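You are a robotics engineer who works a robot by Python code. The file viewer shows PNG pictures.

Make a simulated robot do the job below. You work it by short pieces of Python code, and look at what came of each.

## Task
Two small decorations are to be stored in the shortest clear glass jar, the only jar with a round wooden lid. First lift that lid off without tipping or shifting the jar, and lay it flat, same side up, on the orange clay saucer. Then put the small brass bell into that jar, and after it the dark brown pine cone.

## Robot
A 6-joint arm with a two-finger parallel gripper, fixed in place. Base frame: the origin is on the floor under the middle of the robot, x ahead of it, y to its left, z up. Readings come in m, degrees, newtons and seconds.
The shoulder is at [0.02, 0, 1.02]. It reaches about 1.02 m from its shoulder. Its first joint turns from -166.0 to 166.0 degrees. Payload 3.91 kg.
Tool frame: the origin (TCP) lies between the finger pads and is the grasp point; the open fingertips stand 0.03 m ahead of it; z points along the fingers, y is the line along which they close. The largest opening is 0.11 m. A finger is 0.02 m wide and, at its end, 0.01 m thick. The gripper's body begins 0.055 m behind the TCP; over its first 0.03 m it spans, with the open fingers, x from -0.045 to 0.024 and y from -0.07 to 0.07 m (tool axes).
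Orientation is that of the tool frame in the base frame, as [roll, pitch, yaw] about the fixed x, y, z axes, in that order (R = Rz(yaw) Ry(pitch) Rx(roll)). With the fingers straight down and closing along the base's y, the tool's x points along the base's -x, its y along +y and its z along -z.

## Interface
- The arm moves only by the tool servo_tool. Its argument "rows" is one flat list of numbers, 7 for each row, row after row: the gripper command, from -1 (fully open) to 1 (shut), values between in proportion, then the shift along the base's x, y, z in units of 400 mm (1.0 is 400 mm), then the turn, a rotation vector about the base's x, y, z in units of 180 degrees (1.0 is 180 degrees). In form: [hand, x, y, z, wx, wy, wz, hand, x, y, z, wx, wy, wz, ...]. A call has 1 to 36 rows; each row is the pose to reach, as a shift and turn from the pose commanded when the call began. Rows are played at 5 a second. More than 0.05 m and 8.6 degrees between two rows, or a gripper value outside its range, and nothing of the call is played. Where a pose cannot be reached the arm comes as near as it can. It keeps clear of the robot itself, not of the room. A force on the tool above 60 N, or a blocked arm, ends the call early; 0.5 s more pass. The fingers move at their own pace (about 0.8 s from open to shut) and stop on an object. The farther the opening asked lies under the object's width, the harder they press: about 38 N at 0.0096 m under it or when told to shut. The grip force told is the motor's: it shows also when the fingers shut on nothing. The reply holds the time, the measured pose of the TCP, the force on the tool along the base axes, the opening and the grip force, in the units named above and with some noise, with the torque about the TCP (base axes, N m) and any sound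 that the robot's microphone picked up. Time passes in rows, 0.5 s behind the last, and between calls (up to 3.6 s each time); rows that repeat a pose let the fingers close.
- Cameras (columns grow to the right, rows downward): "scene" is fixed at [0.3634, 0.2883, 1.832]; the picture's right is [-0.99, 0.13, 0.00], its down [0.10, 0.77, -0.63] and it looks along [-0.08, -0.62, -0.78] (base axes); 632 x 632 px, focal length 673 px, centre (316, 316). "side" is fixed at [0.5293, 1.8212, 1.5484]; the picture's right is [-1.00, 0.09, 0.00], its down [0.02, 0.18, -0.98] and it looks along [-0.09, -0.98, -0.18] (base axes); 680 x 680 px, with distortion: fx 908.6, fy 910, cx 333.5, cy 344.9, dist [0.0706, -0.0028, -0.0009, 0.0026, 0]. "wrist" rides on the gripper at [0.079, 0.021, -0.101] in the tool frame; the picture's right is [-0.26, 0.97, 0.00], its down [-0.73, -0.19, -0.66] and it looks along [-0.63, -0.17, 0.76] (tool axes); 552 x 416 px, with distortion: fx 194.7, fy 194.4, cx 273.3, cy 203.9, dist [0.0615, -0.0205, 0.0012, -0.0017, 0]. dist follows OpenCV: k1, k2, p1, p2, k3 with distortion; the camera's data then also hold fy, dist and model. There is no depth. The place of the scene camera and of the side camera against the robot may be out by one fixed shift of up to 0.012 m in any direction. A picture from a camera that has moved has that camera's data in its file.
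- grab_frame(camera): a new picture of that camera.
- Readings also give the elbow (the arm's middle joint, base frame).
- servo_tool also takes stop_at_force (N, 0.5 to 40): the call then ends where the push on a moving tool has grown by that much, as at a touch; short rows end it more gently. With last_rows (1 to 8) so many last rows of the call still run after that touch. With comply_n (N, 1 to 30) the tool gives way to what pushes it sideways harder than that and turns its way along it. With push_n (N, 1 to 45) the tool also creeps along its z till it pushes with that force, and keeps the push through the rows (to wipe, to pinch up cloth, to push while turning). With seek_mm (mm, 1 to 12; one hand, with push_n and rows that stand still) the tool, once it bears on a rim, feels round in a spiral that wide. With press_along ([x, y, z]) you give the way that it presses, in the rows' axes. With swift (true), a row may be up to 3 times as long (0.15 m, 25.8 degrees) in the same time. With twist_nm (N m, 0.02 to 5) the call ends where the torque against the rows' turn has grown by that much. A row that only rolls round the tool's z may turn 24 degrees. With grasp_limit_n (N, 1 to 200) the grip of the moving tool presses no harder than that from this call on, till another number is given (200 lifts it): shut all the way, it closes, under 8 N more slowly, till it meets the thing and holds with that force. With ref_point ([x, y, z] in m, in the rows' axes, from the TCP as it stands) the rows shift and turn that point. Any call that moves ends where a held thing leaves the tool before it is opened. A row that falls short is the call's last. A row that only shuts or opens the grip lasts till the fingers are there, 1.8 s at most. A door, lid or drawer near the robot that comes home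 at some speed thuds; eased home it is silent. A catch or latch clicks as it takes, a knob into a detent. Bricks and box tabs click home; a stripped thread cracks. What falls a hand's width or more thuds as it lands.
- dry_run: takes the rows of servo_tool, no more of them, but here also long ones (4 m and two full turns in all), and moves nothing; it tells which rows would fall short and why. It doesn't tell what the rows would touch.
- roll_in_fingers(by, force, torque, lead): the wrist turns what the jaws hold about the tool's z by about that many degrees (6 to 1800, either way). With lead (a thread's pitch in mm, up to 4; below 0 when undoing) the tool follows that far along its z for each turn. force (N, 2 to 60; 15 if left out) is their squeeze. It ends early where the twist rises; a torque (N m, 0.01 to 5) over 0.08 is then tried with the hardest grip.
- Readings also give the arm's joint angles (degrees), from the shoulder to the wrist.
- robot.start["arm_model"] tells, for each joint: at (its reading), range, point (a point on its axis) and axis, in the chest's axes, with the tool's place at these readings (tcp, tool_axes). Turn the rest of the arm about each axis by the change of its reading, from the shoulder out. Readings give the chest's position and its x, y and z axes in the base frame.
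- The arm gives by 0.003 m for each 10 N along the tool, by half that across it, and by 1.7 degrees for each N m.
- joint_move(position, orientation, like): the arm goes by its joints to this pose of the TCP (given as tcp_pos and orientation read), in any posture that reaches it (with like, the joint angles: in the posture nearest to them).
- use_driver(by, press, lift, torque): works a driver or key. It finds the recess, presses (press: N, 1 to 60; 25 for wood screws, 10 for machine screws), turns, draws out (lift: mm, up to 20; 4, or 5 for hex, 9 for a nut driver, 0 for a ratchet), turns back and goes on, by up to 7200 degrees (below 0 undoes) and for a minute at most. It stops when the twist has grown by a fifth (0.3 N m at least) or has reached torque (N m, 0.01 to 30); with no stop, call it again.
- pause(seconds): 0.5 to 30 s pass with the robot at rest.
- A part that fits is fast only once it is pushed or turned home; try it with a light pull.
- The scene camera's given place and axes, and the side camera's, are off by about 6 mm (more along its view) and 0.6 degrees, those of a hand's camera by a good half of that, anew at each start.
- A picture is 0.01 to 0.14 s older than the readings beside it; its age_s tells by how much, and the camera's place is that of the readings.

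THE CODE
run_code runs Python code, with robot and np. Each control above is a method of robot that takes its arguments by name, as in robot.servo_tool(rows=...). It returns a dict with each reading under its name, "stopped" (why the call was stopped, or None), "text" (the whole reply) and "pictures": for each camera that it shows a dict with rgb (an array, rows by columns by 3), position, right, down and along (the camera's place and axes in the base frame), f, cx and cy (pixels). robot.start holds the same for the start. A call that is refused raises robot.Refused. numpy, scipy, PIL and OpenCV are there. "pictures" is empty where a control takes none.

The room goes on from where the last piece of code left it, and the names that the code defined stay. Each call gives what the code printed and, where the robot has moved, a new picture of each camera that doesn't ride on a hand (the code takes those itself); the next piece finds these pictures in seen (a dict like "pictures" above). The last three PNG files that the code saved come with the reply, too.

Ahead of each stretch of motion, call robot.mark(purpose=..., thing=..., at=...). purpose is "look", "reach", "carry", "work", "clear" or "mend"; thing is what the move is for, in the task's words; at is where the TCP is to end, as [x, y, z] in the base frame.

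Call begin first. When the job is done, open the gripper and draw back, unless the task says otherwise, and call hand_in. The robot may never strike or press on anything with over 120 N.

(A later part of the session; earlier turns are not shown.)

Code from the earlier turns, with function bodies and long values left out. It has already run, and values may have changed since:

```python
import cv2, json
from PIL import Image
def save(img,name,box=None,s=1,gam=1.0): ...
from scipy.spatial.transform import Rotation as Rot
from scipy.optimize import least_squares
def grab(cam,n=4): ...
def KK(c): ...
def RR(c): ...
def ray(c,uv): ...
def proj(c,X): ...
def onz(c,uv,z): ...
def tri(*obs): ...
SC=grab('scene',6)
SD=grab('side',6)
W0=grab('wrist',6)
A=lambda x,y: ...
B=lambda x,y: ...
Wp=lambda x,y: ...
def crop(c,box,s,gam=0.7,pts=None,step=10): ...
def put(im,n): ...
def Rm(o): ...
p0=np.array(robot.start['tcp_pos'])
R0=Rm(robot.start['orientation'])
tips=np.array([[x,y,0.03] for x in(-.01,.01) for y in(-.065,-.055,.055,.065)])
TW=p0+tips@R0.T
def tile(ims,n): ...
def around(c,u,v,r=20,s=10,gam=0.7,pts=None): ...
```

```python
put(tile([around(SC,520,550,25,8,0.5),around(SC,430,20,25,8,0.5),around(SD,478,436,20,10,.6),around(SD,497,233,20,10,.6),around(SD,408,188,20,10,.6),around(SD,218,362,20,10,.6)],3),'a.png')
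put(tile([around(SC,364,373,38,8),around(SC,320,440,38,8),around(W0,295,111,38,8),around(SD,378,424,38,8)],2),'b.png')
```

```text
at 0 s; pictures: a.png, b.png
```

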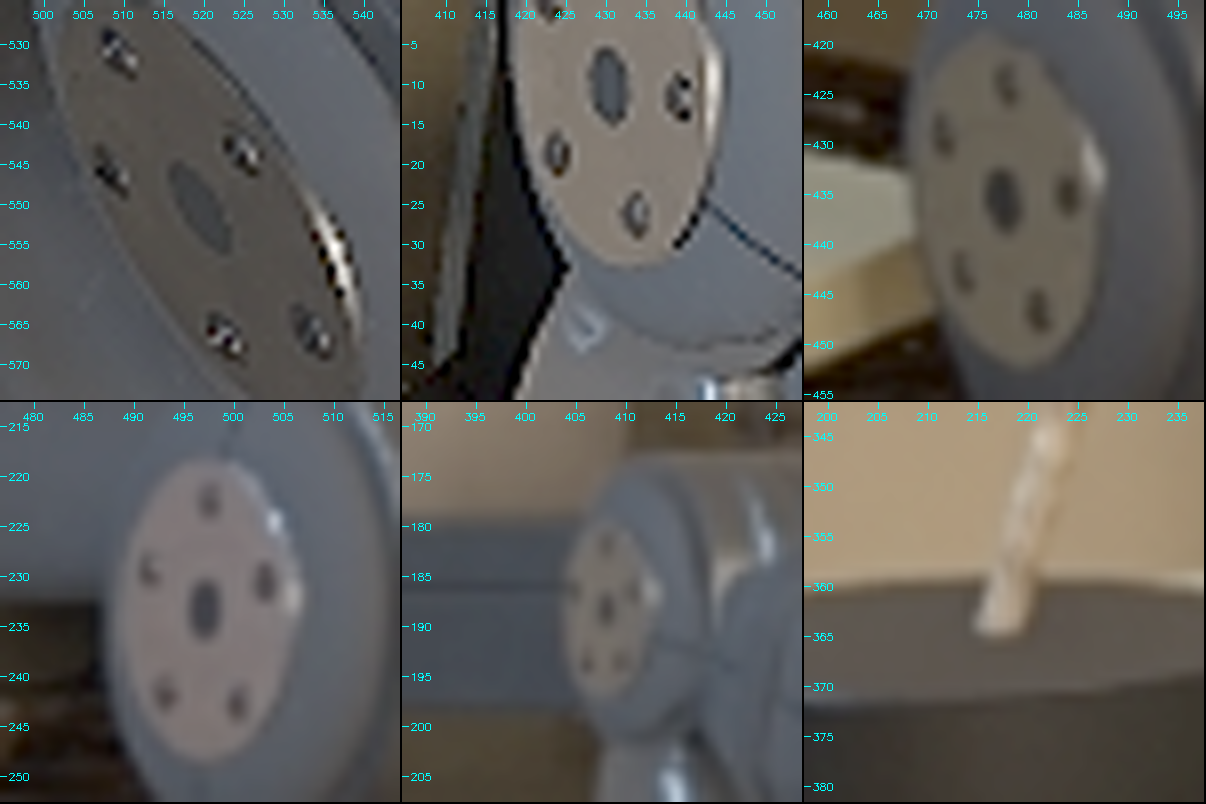

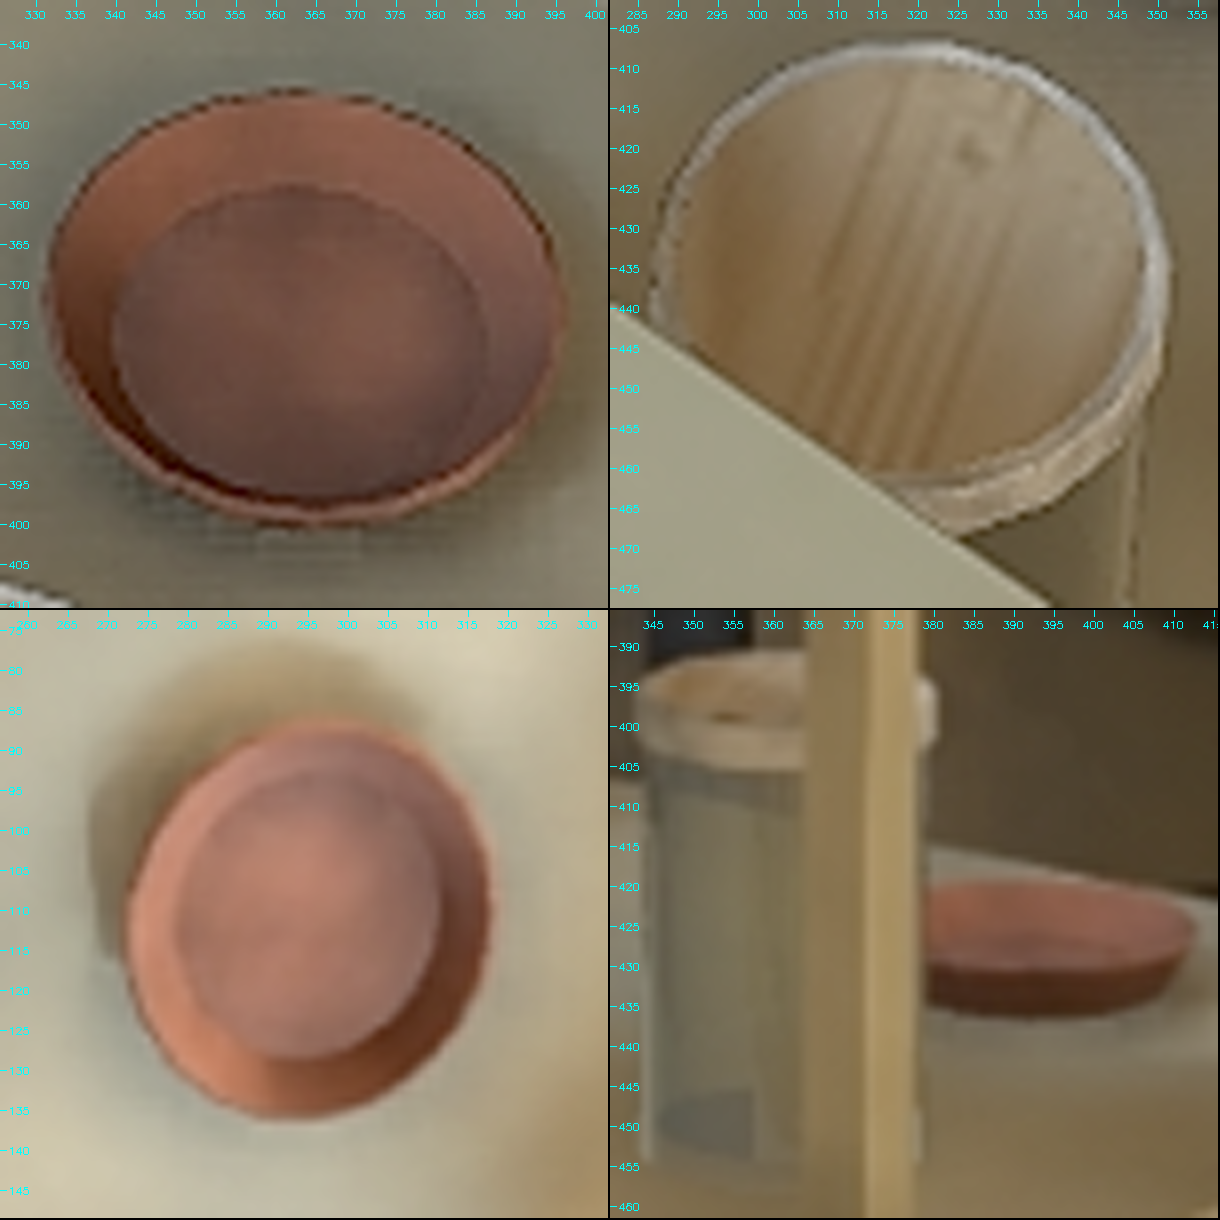

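```python
def adj(c,d,Rt=None):
    c=dict(c); dp=np.array(d[:3]); dw=np.array(d[3:6])
    if Rt is not None: dp=Rt@dp; dw=Rt@dw
    Q=Rot.from_rotvec(dw).as_matrix()
    c['position']=c['position']+dp
    for k in('right','down','along'): c[k]=Q@c[k]
    return c
views={'sc':(SC,'sc',None),'sd':(SD,'sd',None),'w0':(W0,'w',R0)}
ch=np.array([0,-0.0005,1.0192]); AM=robot.start['arm_model']
ax=np.array(AM['axis'][1])
pts={
 'st1':{'sc':(357.7,492.2),'sd':(380,365),'w0':(529.3,154.6)},
 'st2':{'sc':(169.3,361.2),'sd':(282,349.5)},
 'legA':{'sc':(336.7,579),'sd':(371.7,472.6)},
 'legB':{'sc':(346.5,566.3),'sd':(377.6,470.6),'w0':(429.3,108.7)},
 'fl1':{'sc':(267,280),'sd':(339.3,250.4)},
 'fl2':{'sc':(345.7,97.3),'sd':(373,201.7)},
 'fl3':{'sc':(186.6,161.5),'sd':(318.2,172.8)},
 'fl4':{'sc':(179.3,143.5),'sd':(316.7,165.3)},
 'fl5':{'sc':(274.3,266.5),'sd':(342.2,246.8)},
 'bell':{'sc':(75,422),'sd':(206.5,439.2)},
 'belltop':{'sc':(66.6,408),'sd':(205.6,423.2)},
 'pole':{'sd':(217,364.3),'w0':(535,284)},
 'sh':{'sc':(519.6,550.4),'sd':(477.5,435.7)},
 'wr':{'sc':(430.4,10.2),'sd':(408,188.2)},
 'cone':{'sc':(235,371),'w0':(300.6,188.8)},
}
circ={
 'saucer':{'sc':[(330.7,372),(363,345.6),(396.6,373),(365,400.3),(340,353),(388,355),(388,392),(340,391.3)],
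           'w0':[(272,112),(298,85.6),(318,109),(293,136.3),(280,93.6),(312,92.5),(311,128),(278,129.3)],
           'sd':[(413,425.3),(393,419.2),(393,430.6)]},
 'sfloor':{'sc':[(339.6,376),(362,357.5),(386.6,378),(346,363.5),(380,364)],'w0':[(278.3,111),(296,92.5),(311.5,109),(294,128.4)]},
 'lid':{'sc':[(289.3,436),(319,409.4),(348.4,435),(320,461),(298,417.7),(340,417.7),(340,453)],'w0':[(403,139.7),(416.6,149),(411,161),(392,141.8)]},
 'lido':{'sc':[(286.5,437),(351.5,437),(319,406.7),(322,464)],'sd':[(343,396),(380.4,396)],'w0':[(419.5,148)]},
}
known=[('sc',TW[1],(411.8,162.5),1.5),('sc',TW[5],(427,161.3),1.5),('sc',(TW[3]+TW[7])/2,(443.5,226),1.5),('sd',(TW[3]+TW[7])/2,(424.8,290.3),1),('sd',TW[1],(411.3,284.2),1),
 ('w0',TW[5],(196.3,175),3),('w0',TW[1],(208,194.5),3),('w0',TW[6],(347,138),3),('w0',TW[2],(347.5,163),3)]
def solve(verbose=True):
    pn=list(pts);cn=list(circ)
    x0=[np.zeros(18)]+[tri(*[(views[v][0],uv) for v,uv in pts[k].items()])[0] for k in pn]+[cinit[k] for k in cn]+[[0.06]]
    x0=np.concatenate(x0)
    def un(x):
        D={'sc':x[:6],'sd':x[6:12],'w':x[12:18]}
        C={v:adj(c,D[t],Rt) for v,(c,t,Rt) in views.items()}
        X={k:x[18+3*i:21+3*i] for i,k in enumerate(pn)};o=18+3*len(pn)
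        Q={k:x[o+4*i:o+4*i+4] for i,k in enumerate(cn)}
        return D,C,X,Q
    def res(x,lab=False):
        D,C,X,Q=un(x);r=[];L=[]
        def add(l,v): v=np.atleast_1d(v);r.append(v);L.append((l,v.round(1)))
        for t,sp,sa in(('sc',.007,.5),('sd',.007,.5),('w',.003,.3)): add(t,np.r_[D[t][:3]/sp,np.degrees(D[t][3:])/sa])
        for k in pn:
            for v,uv in pts[k].items(): add(k+v,(proj(C[v],X[k])[0]-uv)/(1.5 if k=='cone' else .6))
        for k in cn:
            for v,uvs in circ[k].items():
                e=[]
                for uv in uvs:
                    q=onz(C[v],uv,Q[k][2]);d=q[:2]-Q[k][:2];a=np.arctan2(d[1],d[0])
                    pp=proj(C[v],[[Q[k][0]+Q[k][3]*np.cos(b),Q[k][1]+Q[k][3]*np.sin(b),Q[k][2]] for b in(a,a+.01)])
                    t=pp[1]-pp[0];t/=np.linalg.norm(t);e.append(t[0]*(pp[0][1]-uv[1])-t[1]*(pp[0][0]-uv[0]))
                add(k+v,np.array(e)/.7)
        for v,Xk,uv,s in known: add('kn'+v,(proj(C[v],Xk)[0]-uv)/s)
        for k,j in(('sh',1),('wr',5)):
            d=X[k]-ch-AM['point'][j];add('ax'+k,(d-ax*(d@ax))/.0015)
        add('elb',(proj(C['sd'],ch+AM['point'][3]+ax*x[-1])[0]-(497.1,233.4))/1)
        add('lvl',(X['st1'][2]-X['st2'][2])/.001);add('lvl2',[(X['legA'][2]-X['bell'][2])/.001,(X['legA'][2]-X['legB'][2])/.001])
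        add('conc',np.r_[Q['lid'][:2]-Q['lido'][:2],Q['saucer'][:2]-Q['sfloor'][:2]]/.0003)
        add('lidz',(Q['lid'][2]-Q['lido'][2]-.002)/.001)
        return L if lab else np.concatenate(r)
    s=least_squares(res,x0,x_scale=.01,loss='soft_l1',f_scale=2)
    D,C,X,Q=un(s.x)
    if verbose:
        for l,v in res(s.x,True):
            if np.abs(v).max()>1.4: print('  res',l,v)
        for k in D: print(k,(D[k][:3]*1000).round(1),np.degrees(D[k][3:]).round(2))
        for k in X: print(k,X[k].round(4))
        for k in Q: print(k,Q[k].round(4))
    return D,C,X,Q
cinit={'saucer':[.2,-.3,.95,.052],'sfloor':[.2,-.3,.935,.038],'lid':[.3,-.12,1.07,.039],'lido':[.3,-.12,1.068,.042]}
D,C,X,Q=solve()
```

```text
res w [-1.8  0.   0.5  0.1 -0.3 -0.3]
  res lidw0 [ 0.4 -0.4  1.6 -0.2]
sc [ 1.1 -6.5  2.5] [-0.33  0.16  0.09]
sd [2.  0.3 2.5] [ 0.12 -0.22  0.11]
w [-5.3  0.1  1.4] [ 0.04 -0.09 -0.09]
st1 [ 0.2784 -0.0162  1.1657]
st2 [ 0.4764 -0.2137  1.1657]
legA [ 0.297  -0.0025  0.938 ]
legB [ 0.2822 -0.017   0.9379]
fl1 [ 0.3531 -0.1199  1.3962]
fl2 [ 0.267  -0.2391  1.4948]
fl3 [ 0.4001 -0.0823  1.5584]
fl4 [ 0.4026 -0.0815  1.5733]
fl5 [ 0.3455 -0.1288  1.4031]
bell [ 0.6566 -0.2869  0.938 ]
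belltop [ 0.6581 -0.2877  0.9773]
pole [0.6088 0.1189 1.2026]
sh [0.0773 0.0191 1.0191]
wr [ 0.1715 -0.3304  1.5227]
cone [ 0.4084 -0.3296  0.9658]
saucer [ 0.2074 -0.3082  0.955   0.0518]
sfloor [ 0.2074 -0.3082  0.942   0.0375]
lid [ 0.302  -0.1422  1.0717  0.0372]
lido [ 0.302  -0.1422  1.0706  0.0418]
at 0 s; pictures: none, as the robot has not moved
```

```python
ZT=0.938
sc,sd,w0=C['sc'],C['sd'],C['w0']
put(tile([crop(SC,(250,60,370,300),4,0.7),crop(SD,(320,170,390,260),10,0.7)],2),'a.png')
put(tile([crop(SC,(125,260,275,380),5,0.7),crop(W0,(215,170,315,250),6,0.8)],2),'b.png')
print('jarA base',onz(sc,(176,349),ZT),onz(w0,(283,209),ZT))
print('jarB base',onz(sc,(233,299),ZT),onz(w0,(245,192),ZT))
print('shelf',tri((sc,(305,160)),(sd,(345,352))))
print('stand',[onz(sd,p,1.1657) for p in[(242.3,401),(142,379.5)]])
```

```text
jarA base [ 0.50381416 -0.40598966  0.938     ] [ 0.49893259 -0.40165877  0.938     ]
jarB base [ 0.40429326 -0.50286276  0.938     ] [ 0.3988791  -0.49960082  0.938     ]
shelf (array([ 0.2658, -0.7171,  1.0596]), [[-9.1, 0.4], [5.9, -0.2]])
stand [array([0.55984481, 0.26445486, 1.1657    ]), array([0.75583181, 0.07141374, 1.1657    ])]
at 0 s; pictures: a.png, b.png
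```

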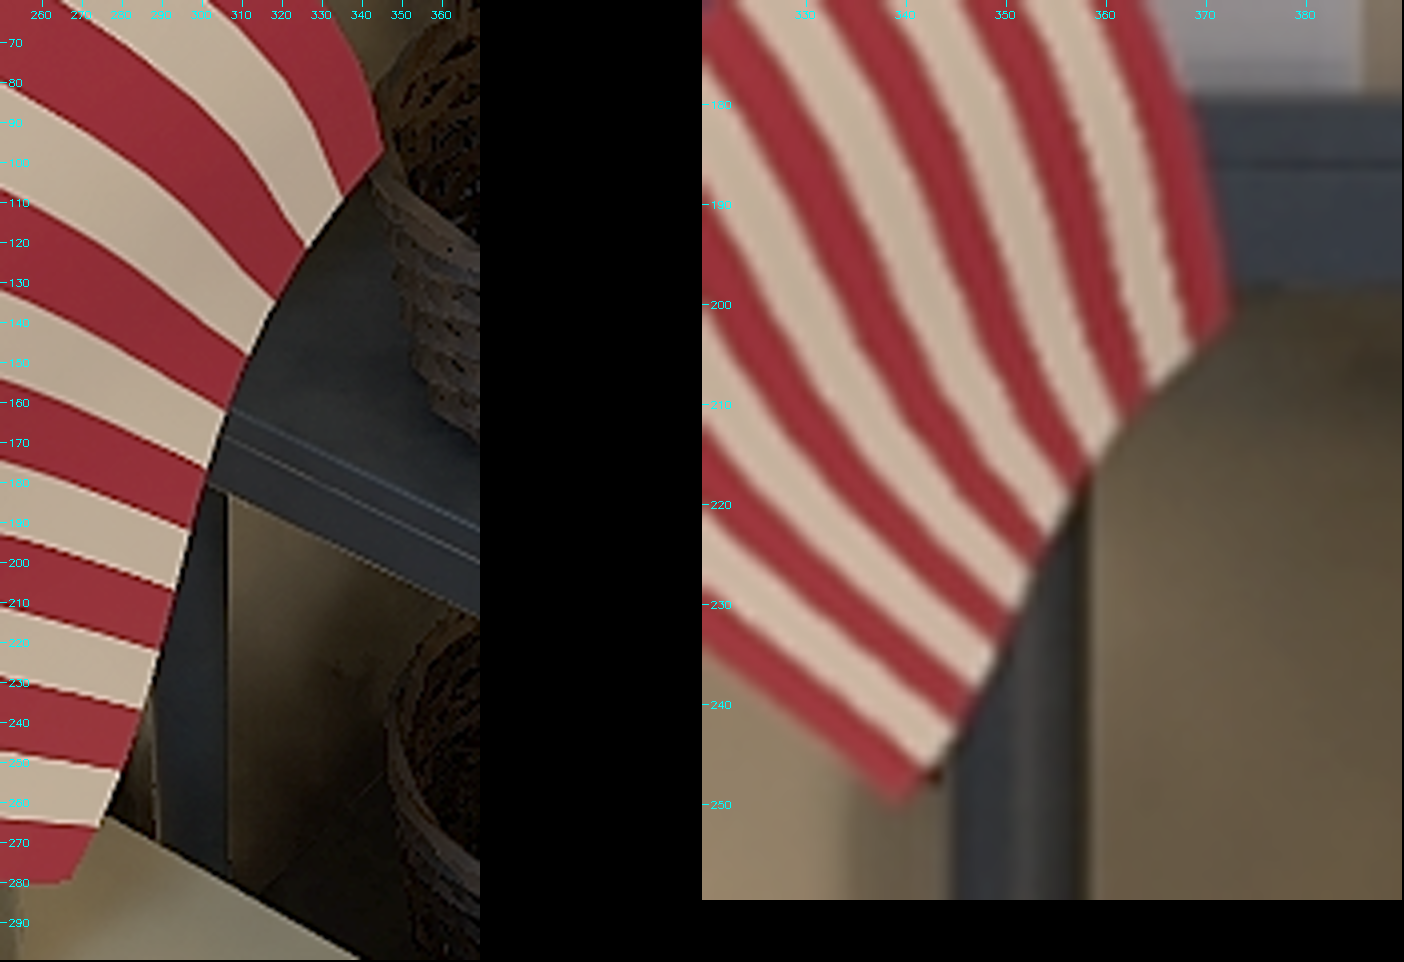

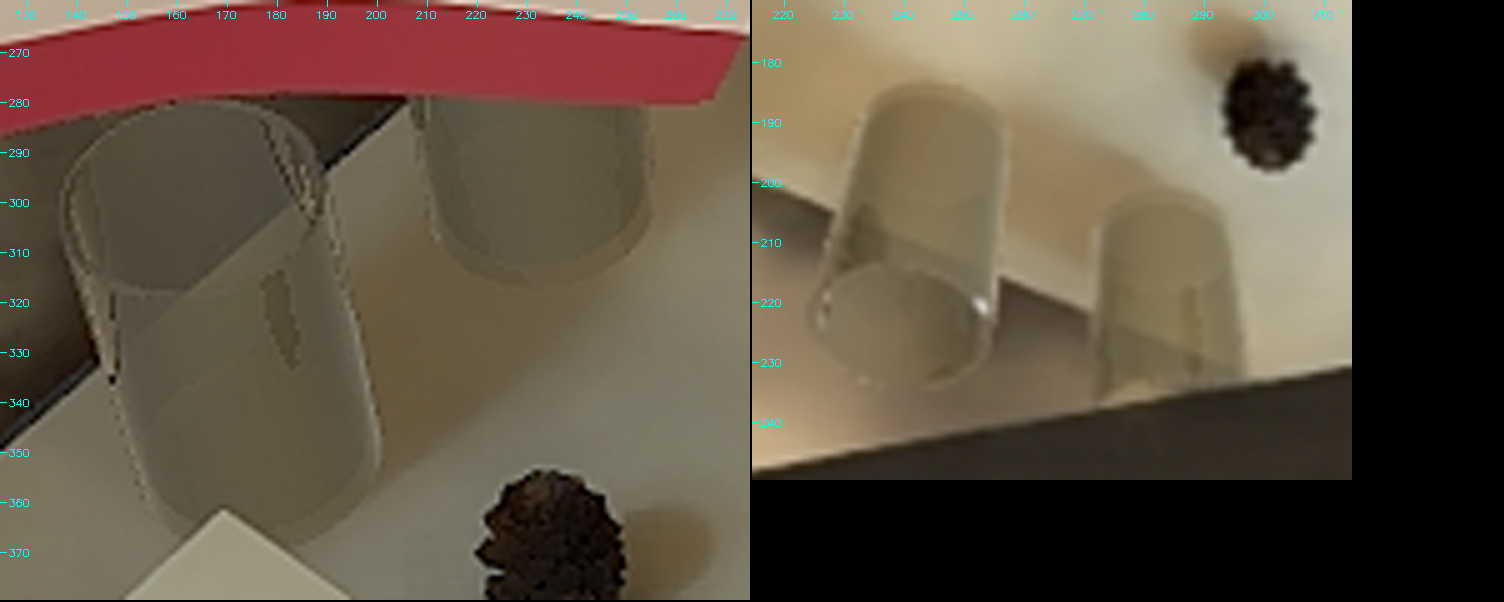

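```python
fs=[(267,280),(274.3,266.5),(279.5,252),(285,237),(289.3,222),(293.3,207),(297,192),(301.3,177),(306,162.5),(311.7,148.5),(318.3,135),(326,121.5),(335.3,109),(345.7,97.3)]
fd=[(339.3,250.4),(342.2,246.8),(344.8,243),(347,239),(349,235),(351,231),(352.7,227.3),(354.5,223.5),(356.5,219.5),(358.7,215.8),(361.5,212),(364.5,208.3),(368.5,205),(373,201.7)]
fly=np.array([tri((sc,a),(sd,b))[0] for a,b in zip(fs,fd)]);print(fly)
# bottom edge through epipolar match
bs=np.array([(267,280),(230,279.5),(190,278),(160,279.5),(125,286),(80,295),(40,302),(0,307)],float)
bd=np.array([(339.3,250.4),(330,243),(320,235),(305,222),(295,210),(283,195),(272,183),(261,173)],float)
def dens(P,n=20): return np.vstack([np.linspace(P[i],P[i+1],n,endpoint=False) for i in range(len(P)-1)]+[P[-1:]])
bot=[]
for a in bs:
    c=[tri((sc,a),(sd,b)) for b in dens(bd,10)];i=np.argmin([np.abs(e[1]).sum() for e in c]);bot.append(c[i][0])
bot=np.array(bot);print(bot)
top=tri((sc,(246,17)),(sd,(340,136)));print(top)
FL=np.vstack([dens(bot-bot[0]+f,4) for f in dens(fly,2)])
# heights of other jars
for z in(1.08,1.1,1.12,1.14): print(z,onz(sc,(163.3,298.5),z).round(3),onz(w0,(240,224),z).round(3))
JP=np.array(AM['point'])+ch;JA=np.array(AM['axis']);Q0=np.array(AM['at']);T0=np.array(AM['tcp'])+ch;RT0=np.array(AM['tool_axes']).T
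JI=[0,1,3,4,5,6];RG=np.array(AM['range'])
def fk(q,all=False):
    R=np.eye(3);t=np.zeros(3);out={}
    for j in JI:
        Rj=Rot.from_rotvec(JA[j]*np.radians(q[j]-Q0[j])).as_matrix()
        t=t+R@(JP[j]-Rj@JP[j]);R=R@Rj;out[j]=(R,t)
    return out if all else (R@T0+t,R@RT0)
def ik(p,R,q):
    q=np.array(q,float)
    for it in range(60):
        F=fk(q,True);Rr,t=F[6];pc=Rr@T0+t;Rc=Rr@RT0
        e=np.r_[p-pc,Rot.from_matrix(R@Rc.T).as_rotvec()]
        if np.abs(e).max()<1e-5:break
        J=np.array([np.r_[np.cross(F[j][0]@JA[j],pc-(F[j][0]@JP[j]+F[j][1])),F[j][0]@JA[j]] for j in JI]).T
        d=np.linalg.solve(J.T@J+1e-6*np.eye(6),J.T@e);d*=min(1,.3/np.abs(d).max());q[JI]+=np.degrees(d)
    return q
# spheres: (link, point at start, radius, name)
S=[]
def cap(l,a,b,ra,rb,n,name):
    for s in np.linspace(0,1,n):S.append((l,np.array(a)*(1-s)+np.array(b)*s,ra*(1-s)+rb*s,name))
cap(1,JP[1],JP[3],.06,.052,9,'upper');cap(1,JP[3]-ax*.03,JP[3]+ax*.03,.058,.058,3,'elbow')
cap(3,JP[3],JP[4],.055,.055,3,'fore');cap(4,JP[4],JP[5],.052,.048,8,'fore')
cap(5,JP[5]-ax*.015,JP[5]+ax*.015,.044,.044,2,'wrist');cap(5,JP[5],JP[6],.038,.038,3,'wrist')
def tl(p):return T0+RT0@np.array(p)
for z in(-.075,-.105):cap(6,tl([0,-.05,z]),tl([0,.05,z]),.03,.03,5,'body')
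for z in(-.088,-.11):cap(6,tl([-.033,-.025,z]),tl([-.033,.025,z]),.016,.016,4,'box')
cap(6,tl([.03,.01,-.11]),tl([.079,.021,-.105]),.025,.025,3,'cam')
def spheres(q):
    F=fk(q,True);return np.array([F[l][0]@p+F[l][1] for l,p,r,n in S])
SR=np.array([s[2] for s in S]);SN=[s[3] for s in S]
def overlay(c,q,s=2):
    im=crop(c,(0,0,c['rgb'].shape[1],c['rgb'].shape[0]),s,.6,proj(c,FL[::3]),step=100)
    for p,r in zip(spheres(q),SR):
        u=proj(c,p)[0];cv2.circle(im,tuple(int(k) for k in (u+.5)*s),int(s*r*c['f']/((p-c['position'])@c['along'])),(0,255,0),1)
    return im
put(overlay(sc,Q0),'a.png');put(overlay(sd,Q0),'b.png')
```

```text
[[ 0.3531 -0.12    1.3962]
 [ 0.3458 -0.1289  1.4031]
 [ 0.3395 -0.1388  1.4104]
 [ 0.3336 -0.1489  1.4182]
 [ 0.3283 -0.1591  1.4262]
 [ 0.3231 -0.1692  1.4341]
 [ 0.3183 -0.1802  1.4415]
 [ 0.3131 -0.1909  1.4492]
 [ 0.3077 -0.2002  1.4574]
 [ 0.3015 -0.2094  1.4651]
 [ 0.2945 -0.2174  1.473 ]
 [ 0.2866 -0.2254  1.4808]
 [ 0.277  -0.233   1.4878]
 [ 0.2665 -0.2392  1.4948]]
[[ 0.3531 -0.12    1.3962]
 [ 0.3836 -0.1024  1.4202]
 [ 0.4132 -0.085   1.4451]
 [ 0.4333 -0.0684  1.4643]
 [ 0.4529 -0.0433  1.4878]
 [ 0.4745 -0.014   1.515 ]
 [ 0.4907  0.0044  1.5319]
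 [ 0.5059  0.0189  1.5467]]
(array([ 0.3522, -0.1193,  1.6332]), [[1.3, 0.1], [-0.4, -0.0]])
1.08 [ 0.5   -0.393  1.08 ] [ 0.393 -0.494  1.08 ]
1.1 [ 0.497 -0.375  1.1  ] [ 0.373 -0.484  1.1  ]
1.12 [ 0.493 -0.357  1.12 ] [ 0.354 -0.474  1.12 ]
1.14 [ 0.489 -0.339  1.14 ] [ 0.334 -0.463  1.14 ]
at 0 s; pictures: a.png, b.png
```

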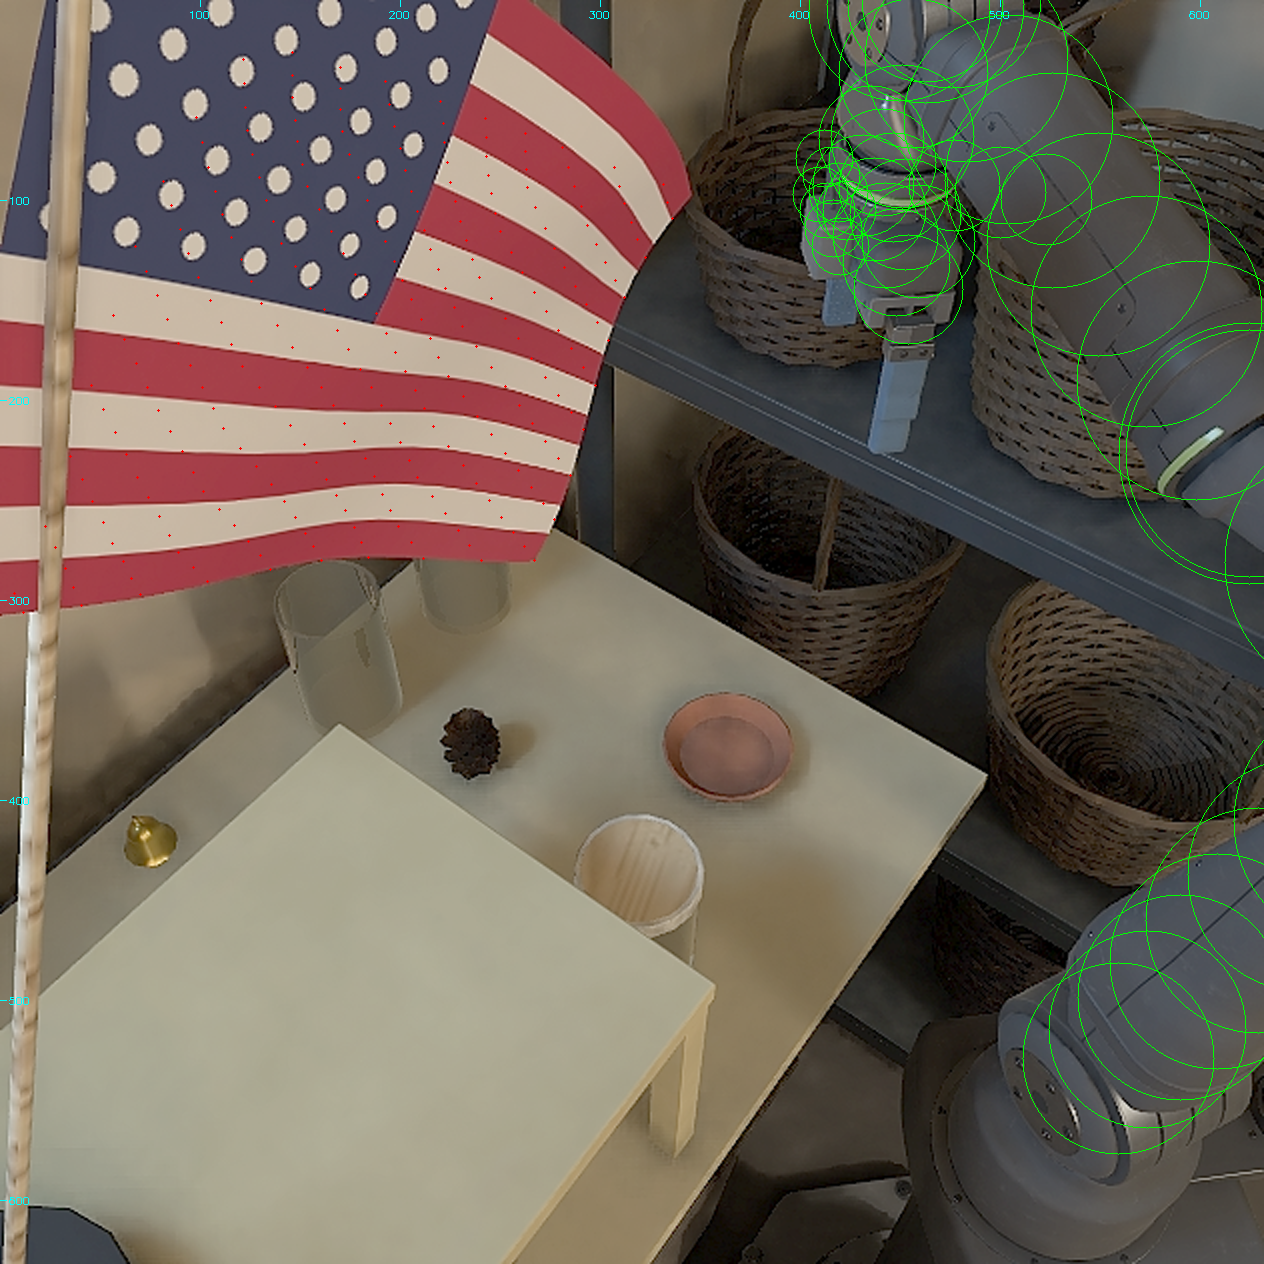

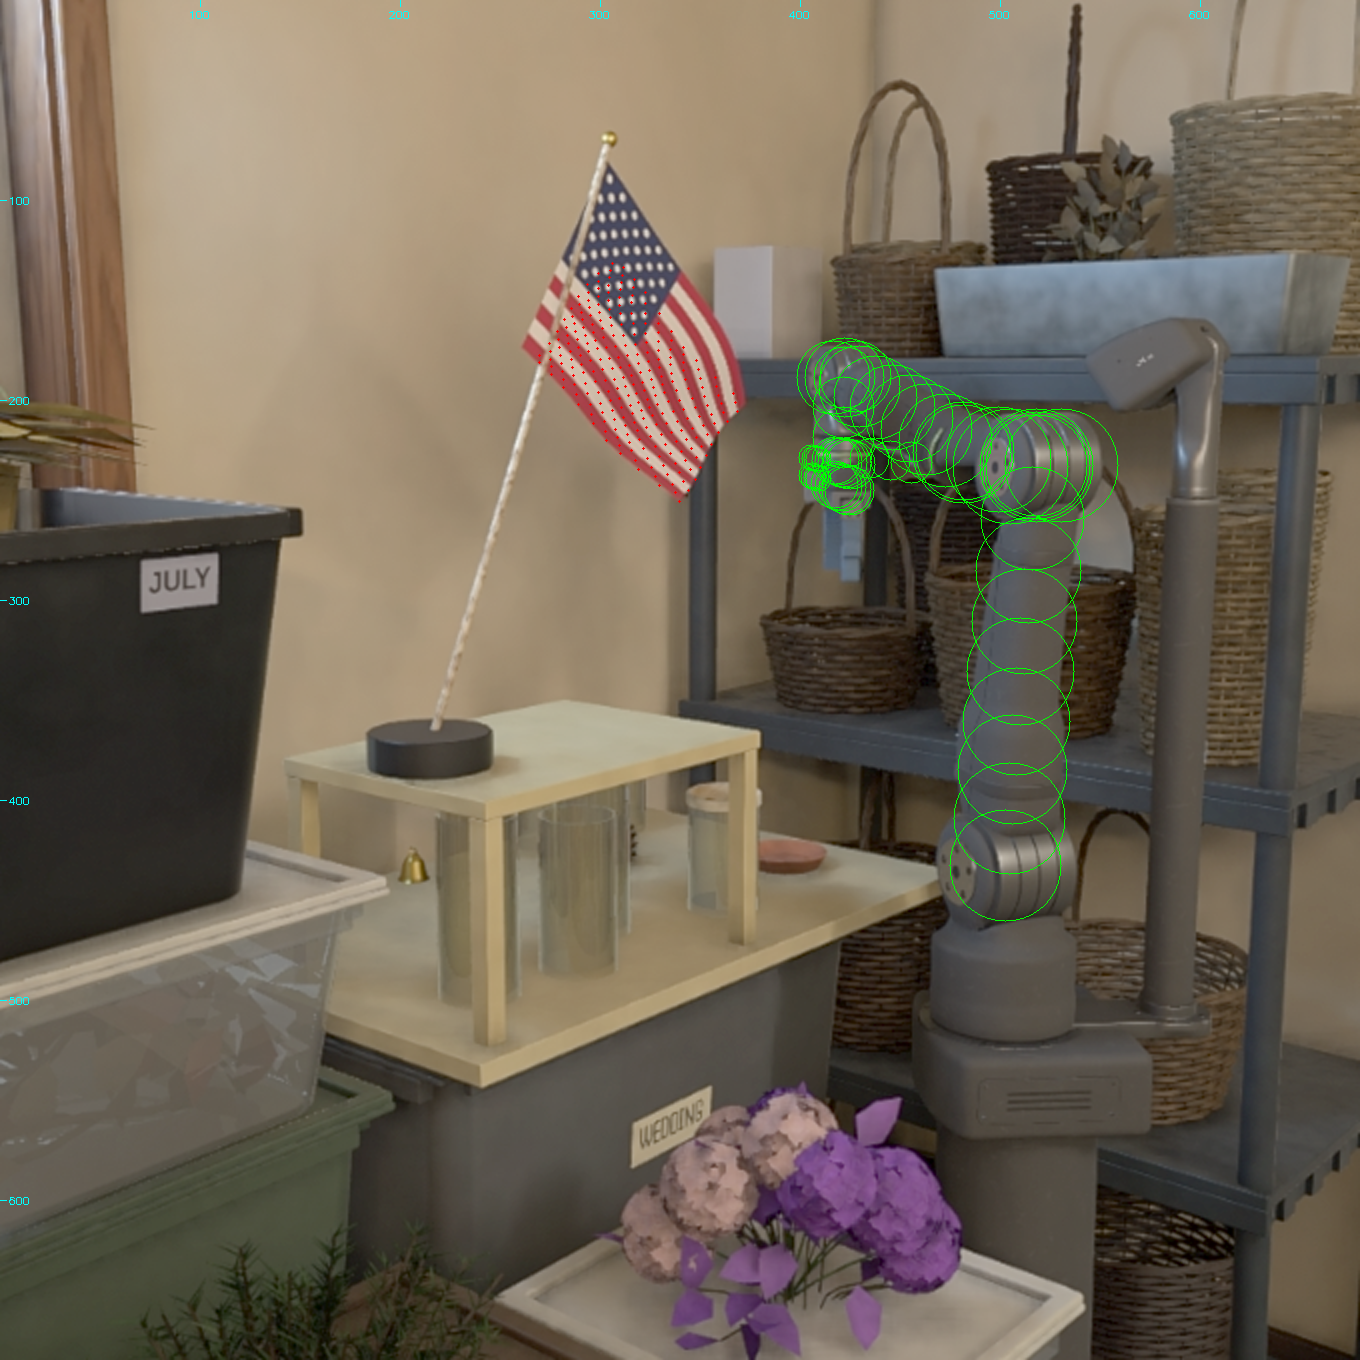

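```python
from scipy.interpolate import CubicSpline, PchipInterpolator, BSpline
e1=np.array([.7071,-.7071,0]);e2=np.array([.7071,.7071,0]);ST=np.array([.2784,-.0162,0])
def boxd(P,lo,hi):
    L=np.c_[(P-ST)@e1,(P-ST)@e2,P[:,2]];return np.linalg.norm(np.maximum(0,np.maximum(lo-L,L-hi)),axis=1)
def cyld(P,c,r,zt):
    return np.hypot(np.maximum(0,np.linalg.norm(P[:,:2]-c,axis=1)-r),np.maximum(0,P[:,2]-zt))
OB={'flag':lambda P:np.linalg.norm(P[:,None]-FL[None],axis=2).min(1),
 'stand':lambda P:np.minimum.reduce([boxd(P,np.array([0,0,1.147]),np.array([.28,.4,1.166])),boxd(P,np.array([0,0,.9]),np.array([.026,.026,1.16])),boxd(P,np.array([.254,0,.9]),np.array([.28,.026,1.16]))]),
 'jarA':lambda P:cyld(P,np.array([.501,-.40]),.044,1.08),'jarB':lambda P:cyld(P,np.array([.40,-.5]),.042,1.08),
 'jar':lambda P:cyld(P,np.array([.302,-.142]),.042,JT),'cone':lambda P:cyld(P,np.array([.408,-.33]),.025,1.0)}
JT=1.072
def clear(path,q,hang=0,show=True):
    best={}
    for i,(p,R,g) in enumerate(path):
        q=ik(p,R,q);P=spheres(q)
        f=[[0,s*(g/2+t),z] for s in(-1,1) for z,t in((.022,.004),(.005,.005),(-.015,.008),(-.04,.012))]+([[0,0,hang-.018]] if hang else [])
        P=np.vstack([P,p+np.array(f)@R.T]);r=np.r_[SR,[.011]*8,[.02]*(hang>0)];N=SN+['finger']*8+['held']
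        for k,fn in OB.items():
            d=fn(P)-r;j=d.argmin()
            if k not in best or d[j]<best[k][0]:best[k]=(round(float(d[j]),3),N[j],i)
    if show: print(best,'q',q.round(1))
    return best,q
def Ry(yaw,tilt=(0,0,0)): return Rot.from_rotvec(np.radians(tilt)).as_matrix()@Rm([180,0,yaw])
cmd={'p':p0.copy(),'R':R0.copy(),'g':0.11,'q':Q0.copy()}
def plan(ctrl,R1=None,g1=None,v=0.036,rs=(0,.9),gs=(0,.8),st=None,nmin=3):
    st=st or cmd
    P=np.array([st['p']]+[np.array(c,float) for c in ctrl]);k=min(2,len(P)-1)
    t=np.r_[[0]*k,np.linspace(0,1,len(P)-k+1),[1]*k];Cv=BSpline(t,P,k)(np.linspace(0,1,600))
    s=np.r_[0,np.cumsum(np.linalg.norm(np.diff(Cv,axis=0),axis=1))];L=s[-1]
    R1=st['R'] if R1 is None else R1;g1=st['g'] if g1 is None else g1
    w=Rot.from_matrix(R1@st['R'].T).as_rotvec()
    n=int(max(nmin,np.ceil(1.57*L/v),np.ceil(1.57*np.degrees(np.linalg.norm(w))/(rs[1]-rs[0])/7.5)))
    out=[]
    for i in range(1,n+1):
        u=.5-.5*np.cos(np.pi*i/n);p=np.array([np.interp(u*L,s,Cv[:,j]) for j in range(3)])
        a=np.clip((u-rs[0])/(rs[1]-rs[0]),0,1);b=np.clip((u-gs[0])/(gs[1]-gs[0]),0,1)
        out.append((p,Rot.from_rotvec(w*a).as_matrix()@st['R'],st['g']+(g1-st['g'])*b))
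    return out
def rows(path):
    return [float(x) for p,R,g in path for x in np.r_[np.clip(1-2*g/.11,-1,1),(p-cmd['p'])/.4,Rot.from_matrix(R@cmd['R'].T).as_rotvec()/np.pi]]
def run(path,**kw):
    global last
    r=robot.servo_tool(rows=rows(path),**kw);last=r;print(r['text'])
    cmd['q']=np.array(r['joint angles']);cmd['g']=path[-1][2]
    if r['stopped']: cmd['p']=np.array(r['tcp_pos']);cmd['R']=Rm(r['orientation'])
    else: cmd['p']=path[-1][0].copy();cmd['R']=path[-1][1].copy()
    return r
J=np.array([.302,-.1422])
p1=plan([[.17,-.29,1.17],[.27,-.175,1.135],[*J,1.122]],Ry(225),rs=(0,.75))
print(len(p1));_,q=clear(p1,Q0)
print(robot.dry_run(rows=rows(p1))['text'])
print('table back edge',[((onz(sc,p,ZT)-ST)@e1).round(3) for p in[(0,432),(206,280)]],'bell',(X['bell']-ST)@e1)
for yaw in(180,225):
  for tl_ in[(0,0,0),(-2,-5,0),(-4,-9,0),(9,-4,0)]:
    print(yaw,tl_,end=' ');clear([(np.array([.657,-.287,z]),Ry(yaw,tl_),.06) for z in(.975,1.0,1.03)],q)
```

```text
16
{'flag': (0.039, 'wrist', 15), 'stand': (0.043, 'box', 15), 'jarA': (0.21, 'finger', 11), 'jarB': (0.214, 'finger', 8), 'jar': (0.022, 'finger', 15), 'cone': (0.155, 'finger', 12)} q [ 26.7  -5.6   0.  106.8   0.   78.8 -71.7]
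every row is in reach
table back edge [np.float64(0.535), np.float64(0.502)] bell 0.45882440441336875
180 (0, 0, 0) {'flag': (0.041, 'elbow', 2), 'stand': (0.007, 'fore', 0), 'jarA': (0.086, 'cam', 0), 'jarB': (0.227, 'cam', 0), 'jar': (0.089, 'upper', 0), 'cone': (0.151, 'cam', 0)} q [ 24.2  50.4   0.   46.1   0.   83.5 -24.2]
180 (-2, -5, 0) {'flag': (0.037, 'elbow', 2), 'stand': (0.008, 'fore', 0), 'jarA': (0.085, 'cam', 0), 'jarB': (0.225, 'cam', 0), 'jar': (0.099, 'upper', 0), 'cone': (0.141, 'cam', 0)} q [ 24.3  47.4   0.   51.5   0.2  75.7 -24.3]
180 (-4, -9, 0) {'flag': (0.037, 'fore', 2), 'stand': (0.007, 'fore', 0), 'jarA': (0.082, 'body', 0), 'jarB': (0.223, 'body', 0), 'jar': (0.107, 'upper', 0), 'cone': (0.134, 'cam', 0)} q [ 24.2  45.1   0.   55.8   0.   69.3 -24.2]
180 (9, -4, 0) {'flag': (0.042, 'elbow', 2), 'stand': (0.007, 'fore', 0), 'jarA': (0.068, 'cam', 0), 'jarB': (0.21, 'cam', 0), 'jar': (0.087, 'upper', 0), 'cone': (0.139, 'cam', 0)} q [ 27.1  50.7   0.   46.1   9.9  83.9 -28.2]
225 (0, 0, 0) {'flag': (0.041, 'elbow', 2), 'stand': (0.007, 'fore', 0), 'jarA': (0.043, 'cam', 0), 'jarB': (0.187, 'cam', 0), 'jar': (0.089, 'upper', 0), 'cone': (0.148, 'cam', 0)} q [ 24.2  50.4   0.   46.1   0.   83.5 -69.2]
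225 (-2, -5, 0) {'flag': (0.037, 'elbow', 2), 'stand': (0.008, 'fore', 0), 'jarA': (0.038, 'cam', 0), 'jarB': (0.183, 'cam', 0), 'jar': (0.099, 'upper', 0), 'cone': (0.138, 'cam', 0)} q [ 24.3  47.4   0.   51.5   0.2  75.7 -69.3]
225 (-4, -9, 0) {'flag': (0.037, 'fore', 2), 'stand': (0.007, 'fore', 0), 'jarA': (0.036, 'cam', 0), 'jarB': (0.18, 'cam', 0), 'jar': (0.107, 'upper', 0), 'cone': (0.13, 'cam', 0)} q [ 24.2  45.1   0.   55.8   0.1  69.3 -69.3]
225 (9, -4, 0) {'flag': (0.042, 'elbow', 2), 'stand': (0.007, 'fore', 0), 'jarA': (0.028, 'cam', 0), 'jarB': (0.171, 'cam', 0), 'jar': (0.087, 'upper', 0), 'cone': (0.137, 'cam', 0)} q [ 27.1  50.7   0.   46.1   9.9  83.9 -73.2]
at 0 s; pictures: scene, side
```

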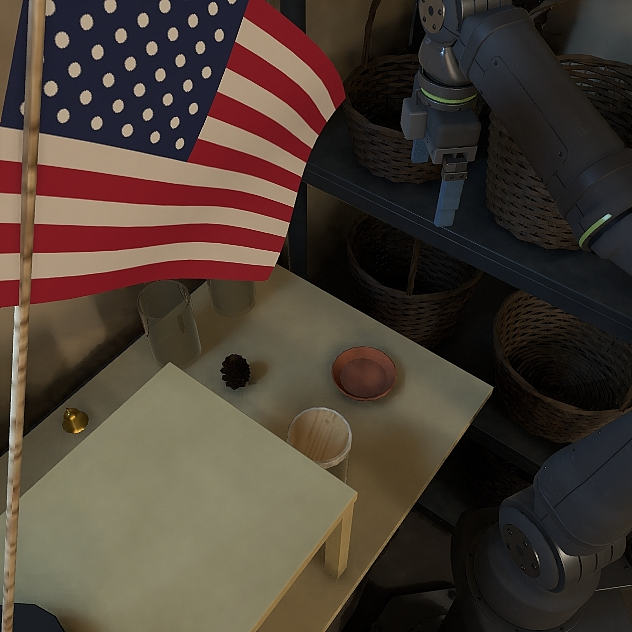

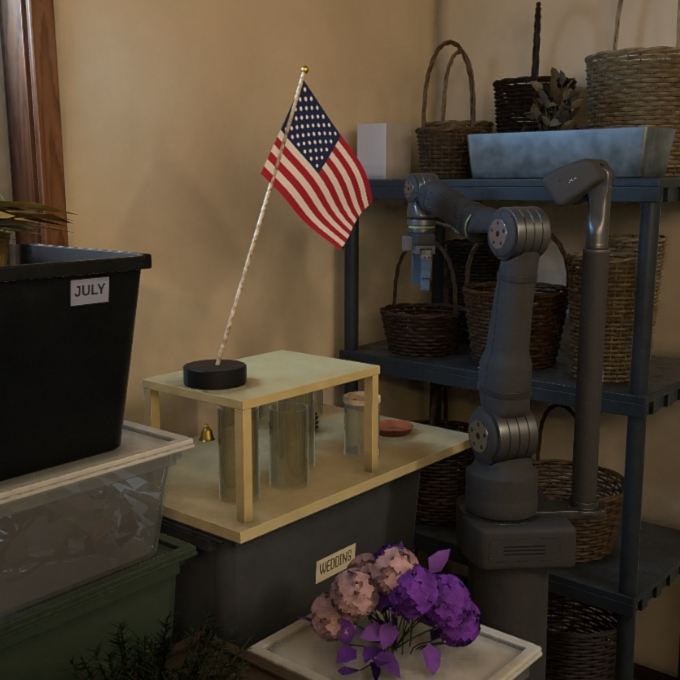

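```python
robot.mark(purpose='reach',thing='round wooden lid',at=[.302,-.142,1.093])
r=run(p1)
W1=grab('wrist');SC1=grab('scene');SD1=grab('side');R1=Rm(r['orientation']);P1=np.array(r['tcp_pos'])
def ring(c,r,z,n=60): a=np.linspace(0,2*np.pi,n,endpoint=False);return np.c_[c[0]+r*np.cos(a),c[1]+r*np.sin(a),np.full(n,z)]
w1=adj(W1,D['w'],R1)
put(crop(W1,(0,0,552,300),2.5,.8,proj(w1,np.vstack([ring(J,.0372,1.0717),ring(J,.0418,1.058),ring(J,.039,ZT)])),step=20),'w.png')
put(crop(SD1,(310,330,420,470),7,.7,proj(sd,P1+tips@R1.T)),'b.png')
```

```text
time: 3.5
tcp_pos: [0.2999, -0.1428, 1.1209]
orientation: [-179.9, -0.3, -135.0]
wrist_force: [0.1, -0.2, 0.1]
torque: [0.0, 0.01, 0.03]
finger_gap: 0.11
gripper_force: 0.1
joint angles: [26.6, -5.7, 0.0, 107.1, -0.2, 78.5, -71.6]
elbow: [-0.0452, 0.0339, 1.4361]
joints allow a turn about the tool's z of: [240.0, -100.0]
chest position: [0.0, -0.0005, 1.0192]
chest axes: [[1.0, 0.0, 0.0], [0.0, 1.0, 0.0], [0.0, 0.0, 1.0]]
at 4 s; pictures: scene, side, w.png, b.png
```

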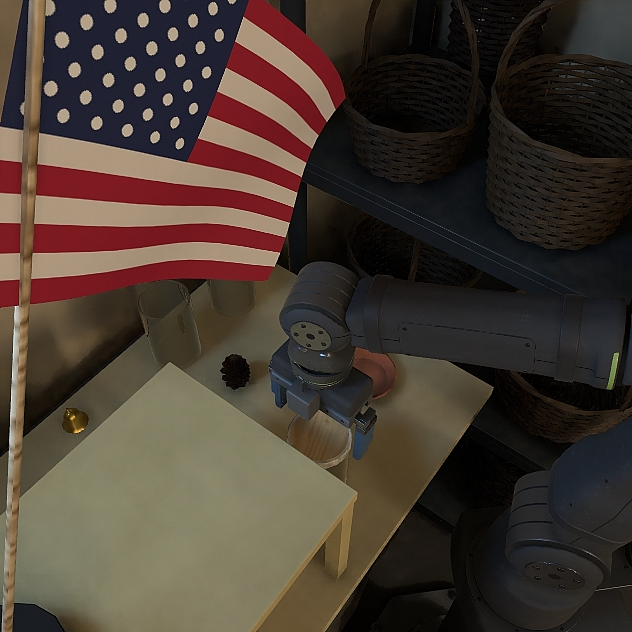

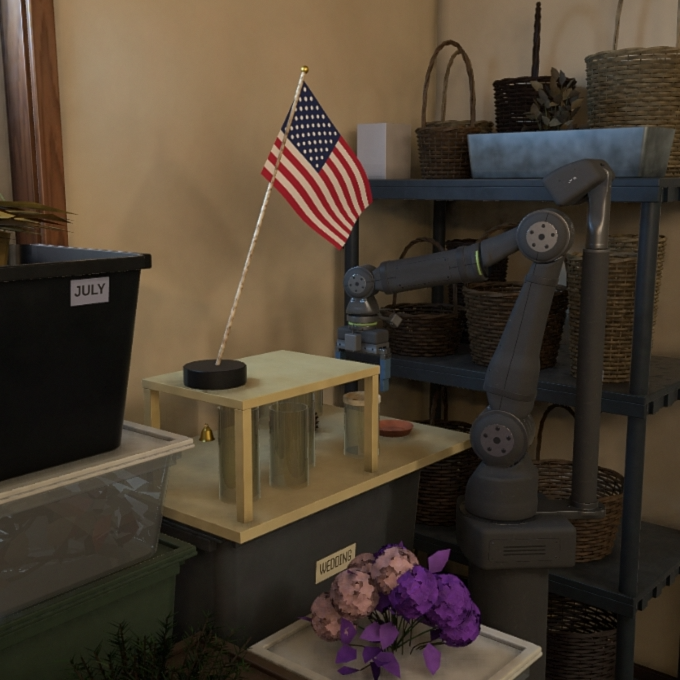

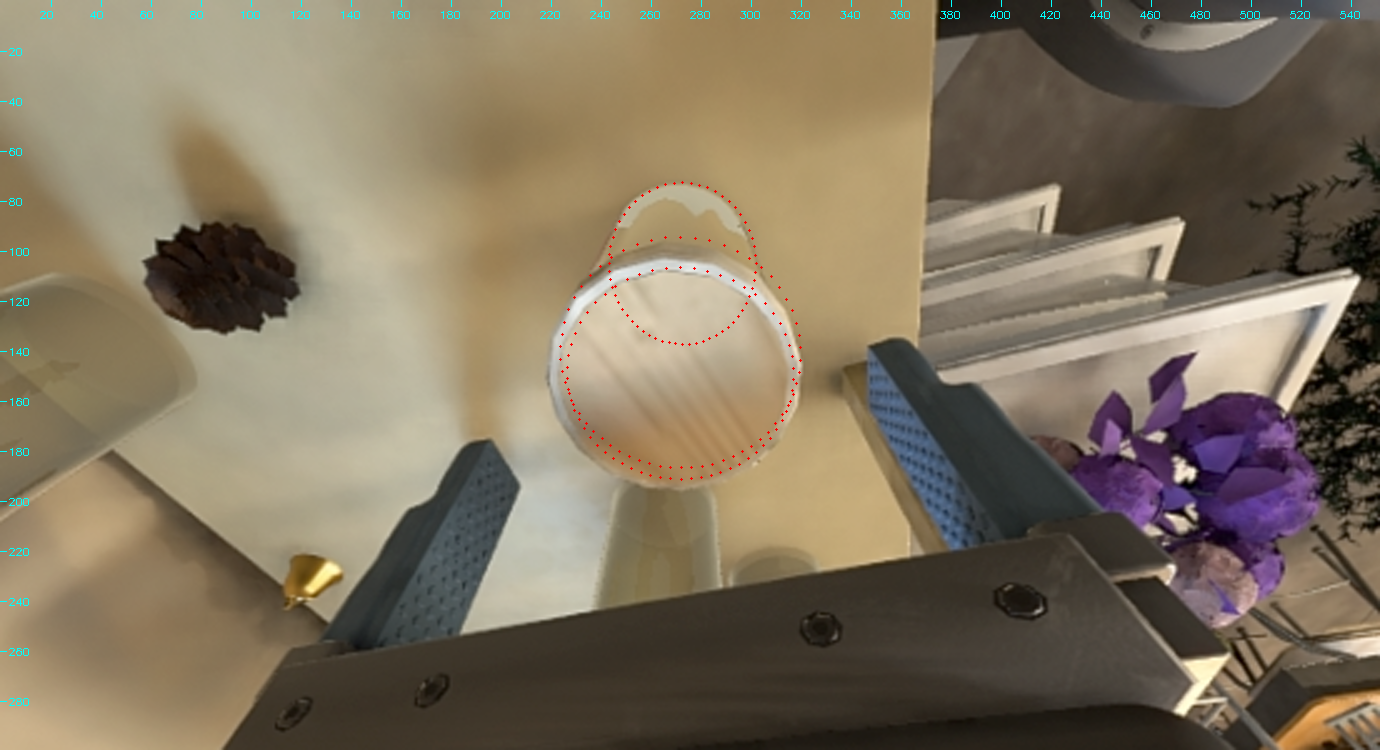

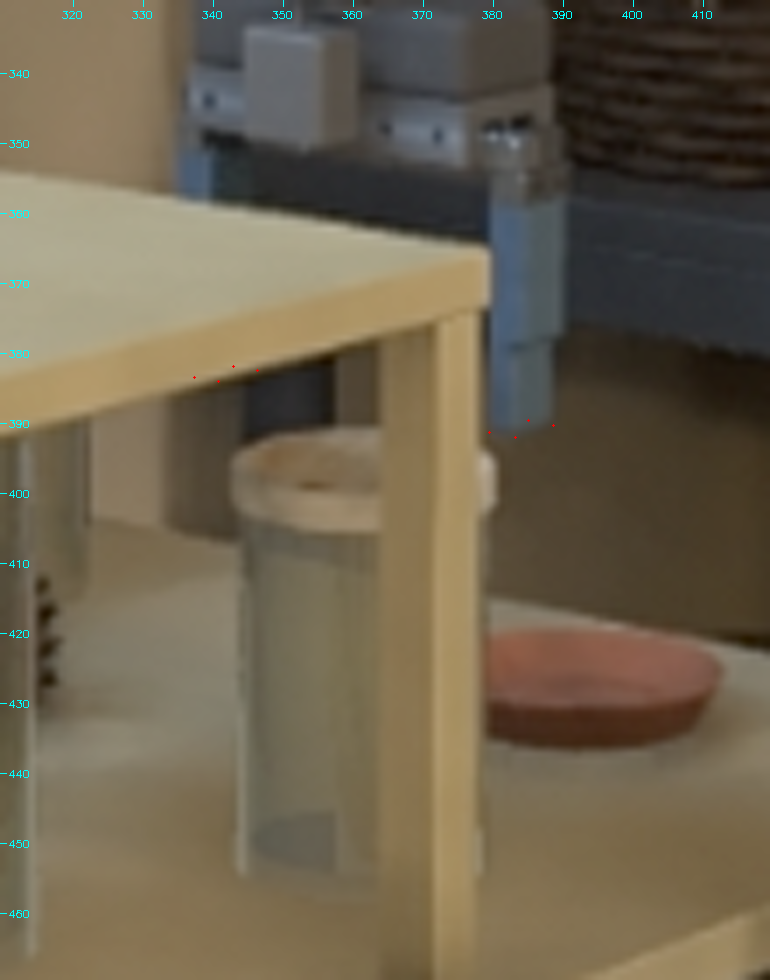

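```python
Rc_t=R0.T@RR(W0).T; pc_t=R0.T@(W0['position']-p0);print(pc_t)
def toolpose(c): R=RR(c).T@Rc_t.T; return c['position']-R@pc_t,R
for i in range(3):
    c=robot.grab_frame(camera='wrist')['pictures']['wrist'];p,R=toolpose(c);print(p.round(4),Rot.from_matrix(R).as_euler('xyz',degrees=True).round(2))
put(crop(W1,(210,65,330,205),8,1.3),'w.png')
put(tile([around(W1,88,110,40,6,.6),around(W1,124,232,20,12,.8),around(W1,345,152,20,12,.8),around(SC1,345,430,40,6,.6)],2),'a.png')
put(tile([around(SC1,311,336,20,10,.5),around(SD1,358,283,20,10,.5),around(SC1,555,575,20,10,.5),around(SD1,497,440,20,10,.5),around(SD1,542,236,20,10,.5)],3),'b.png')
```

```text
[ 0.07924975  0.0214     -0.10047725]
[ 0.3029 -0.1423  1.122 ] [-1.7986e+02  2.0000e-02 -1.3511e+02]
[ 0.3029 -0.1423  1.122 ] [-1.7986e+02  2.0000e-02 -1.3511e+02]
[ 0.3029 -0.1423  1.122 ] [-1.7986e+02  2.0000e-02 -1.3511e+02]
at 4 s; pictures: w.png, a.png, b.png
```

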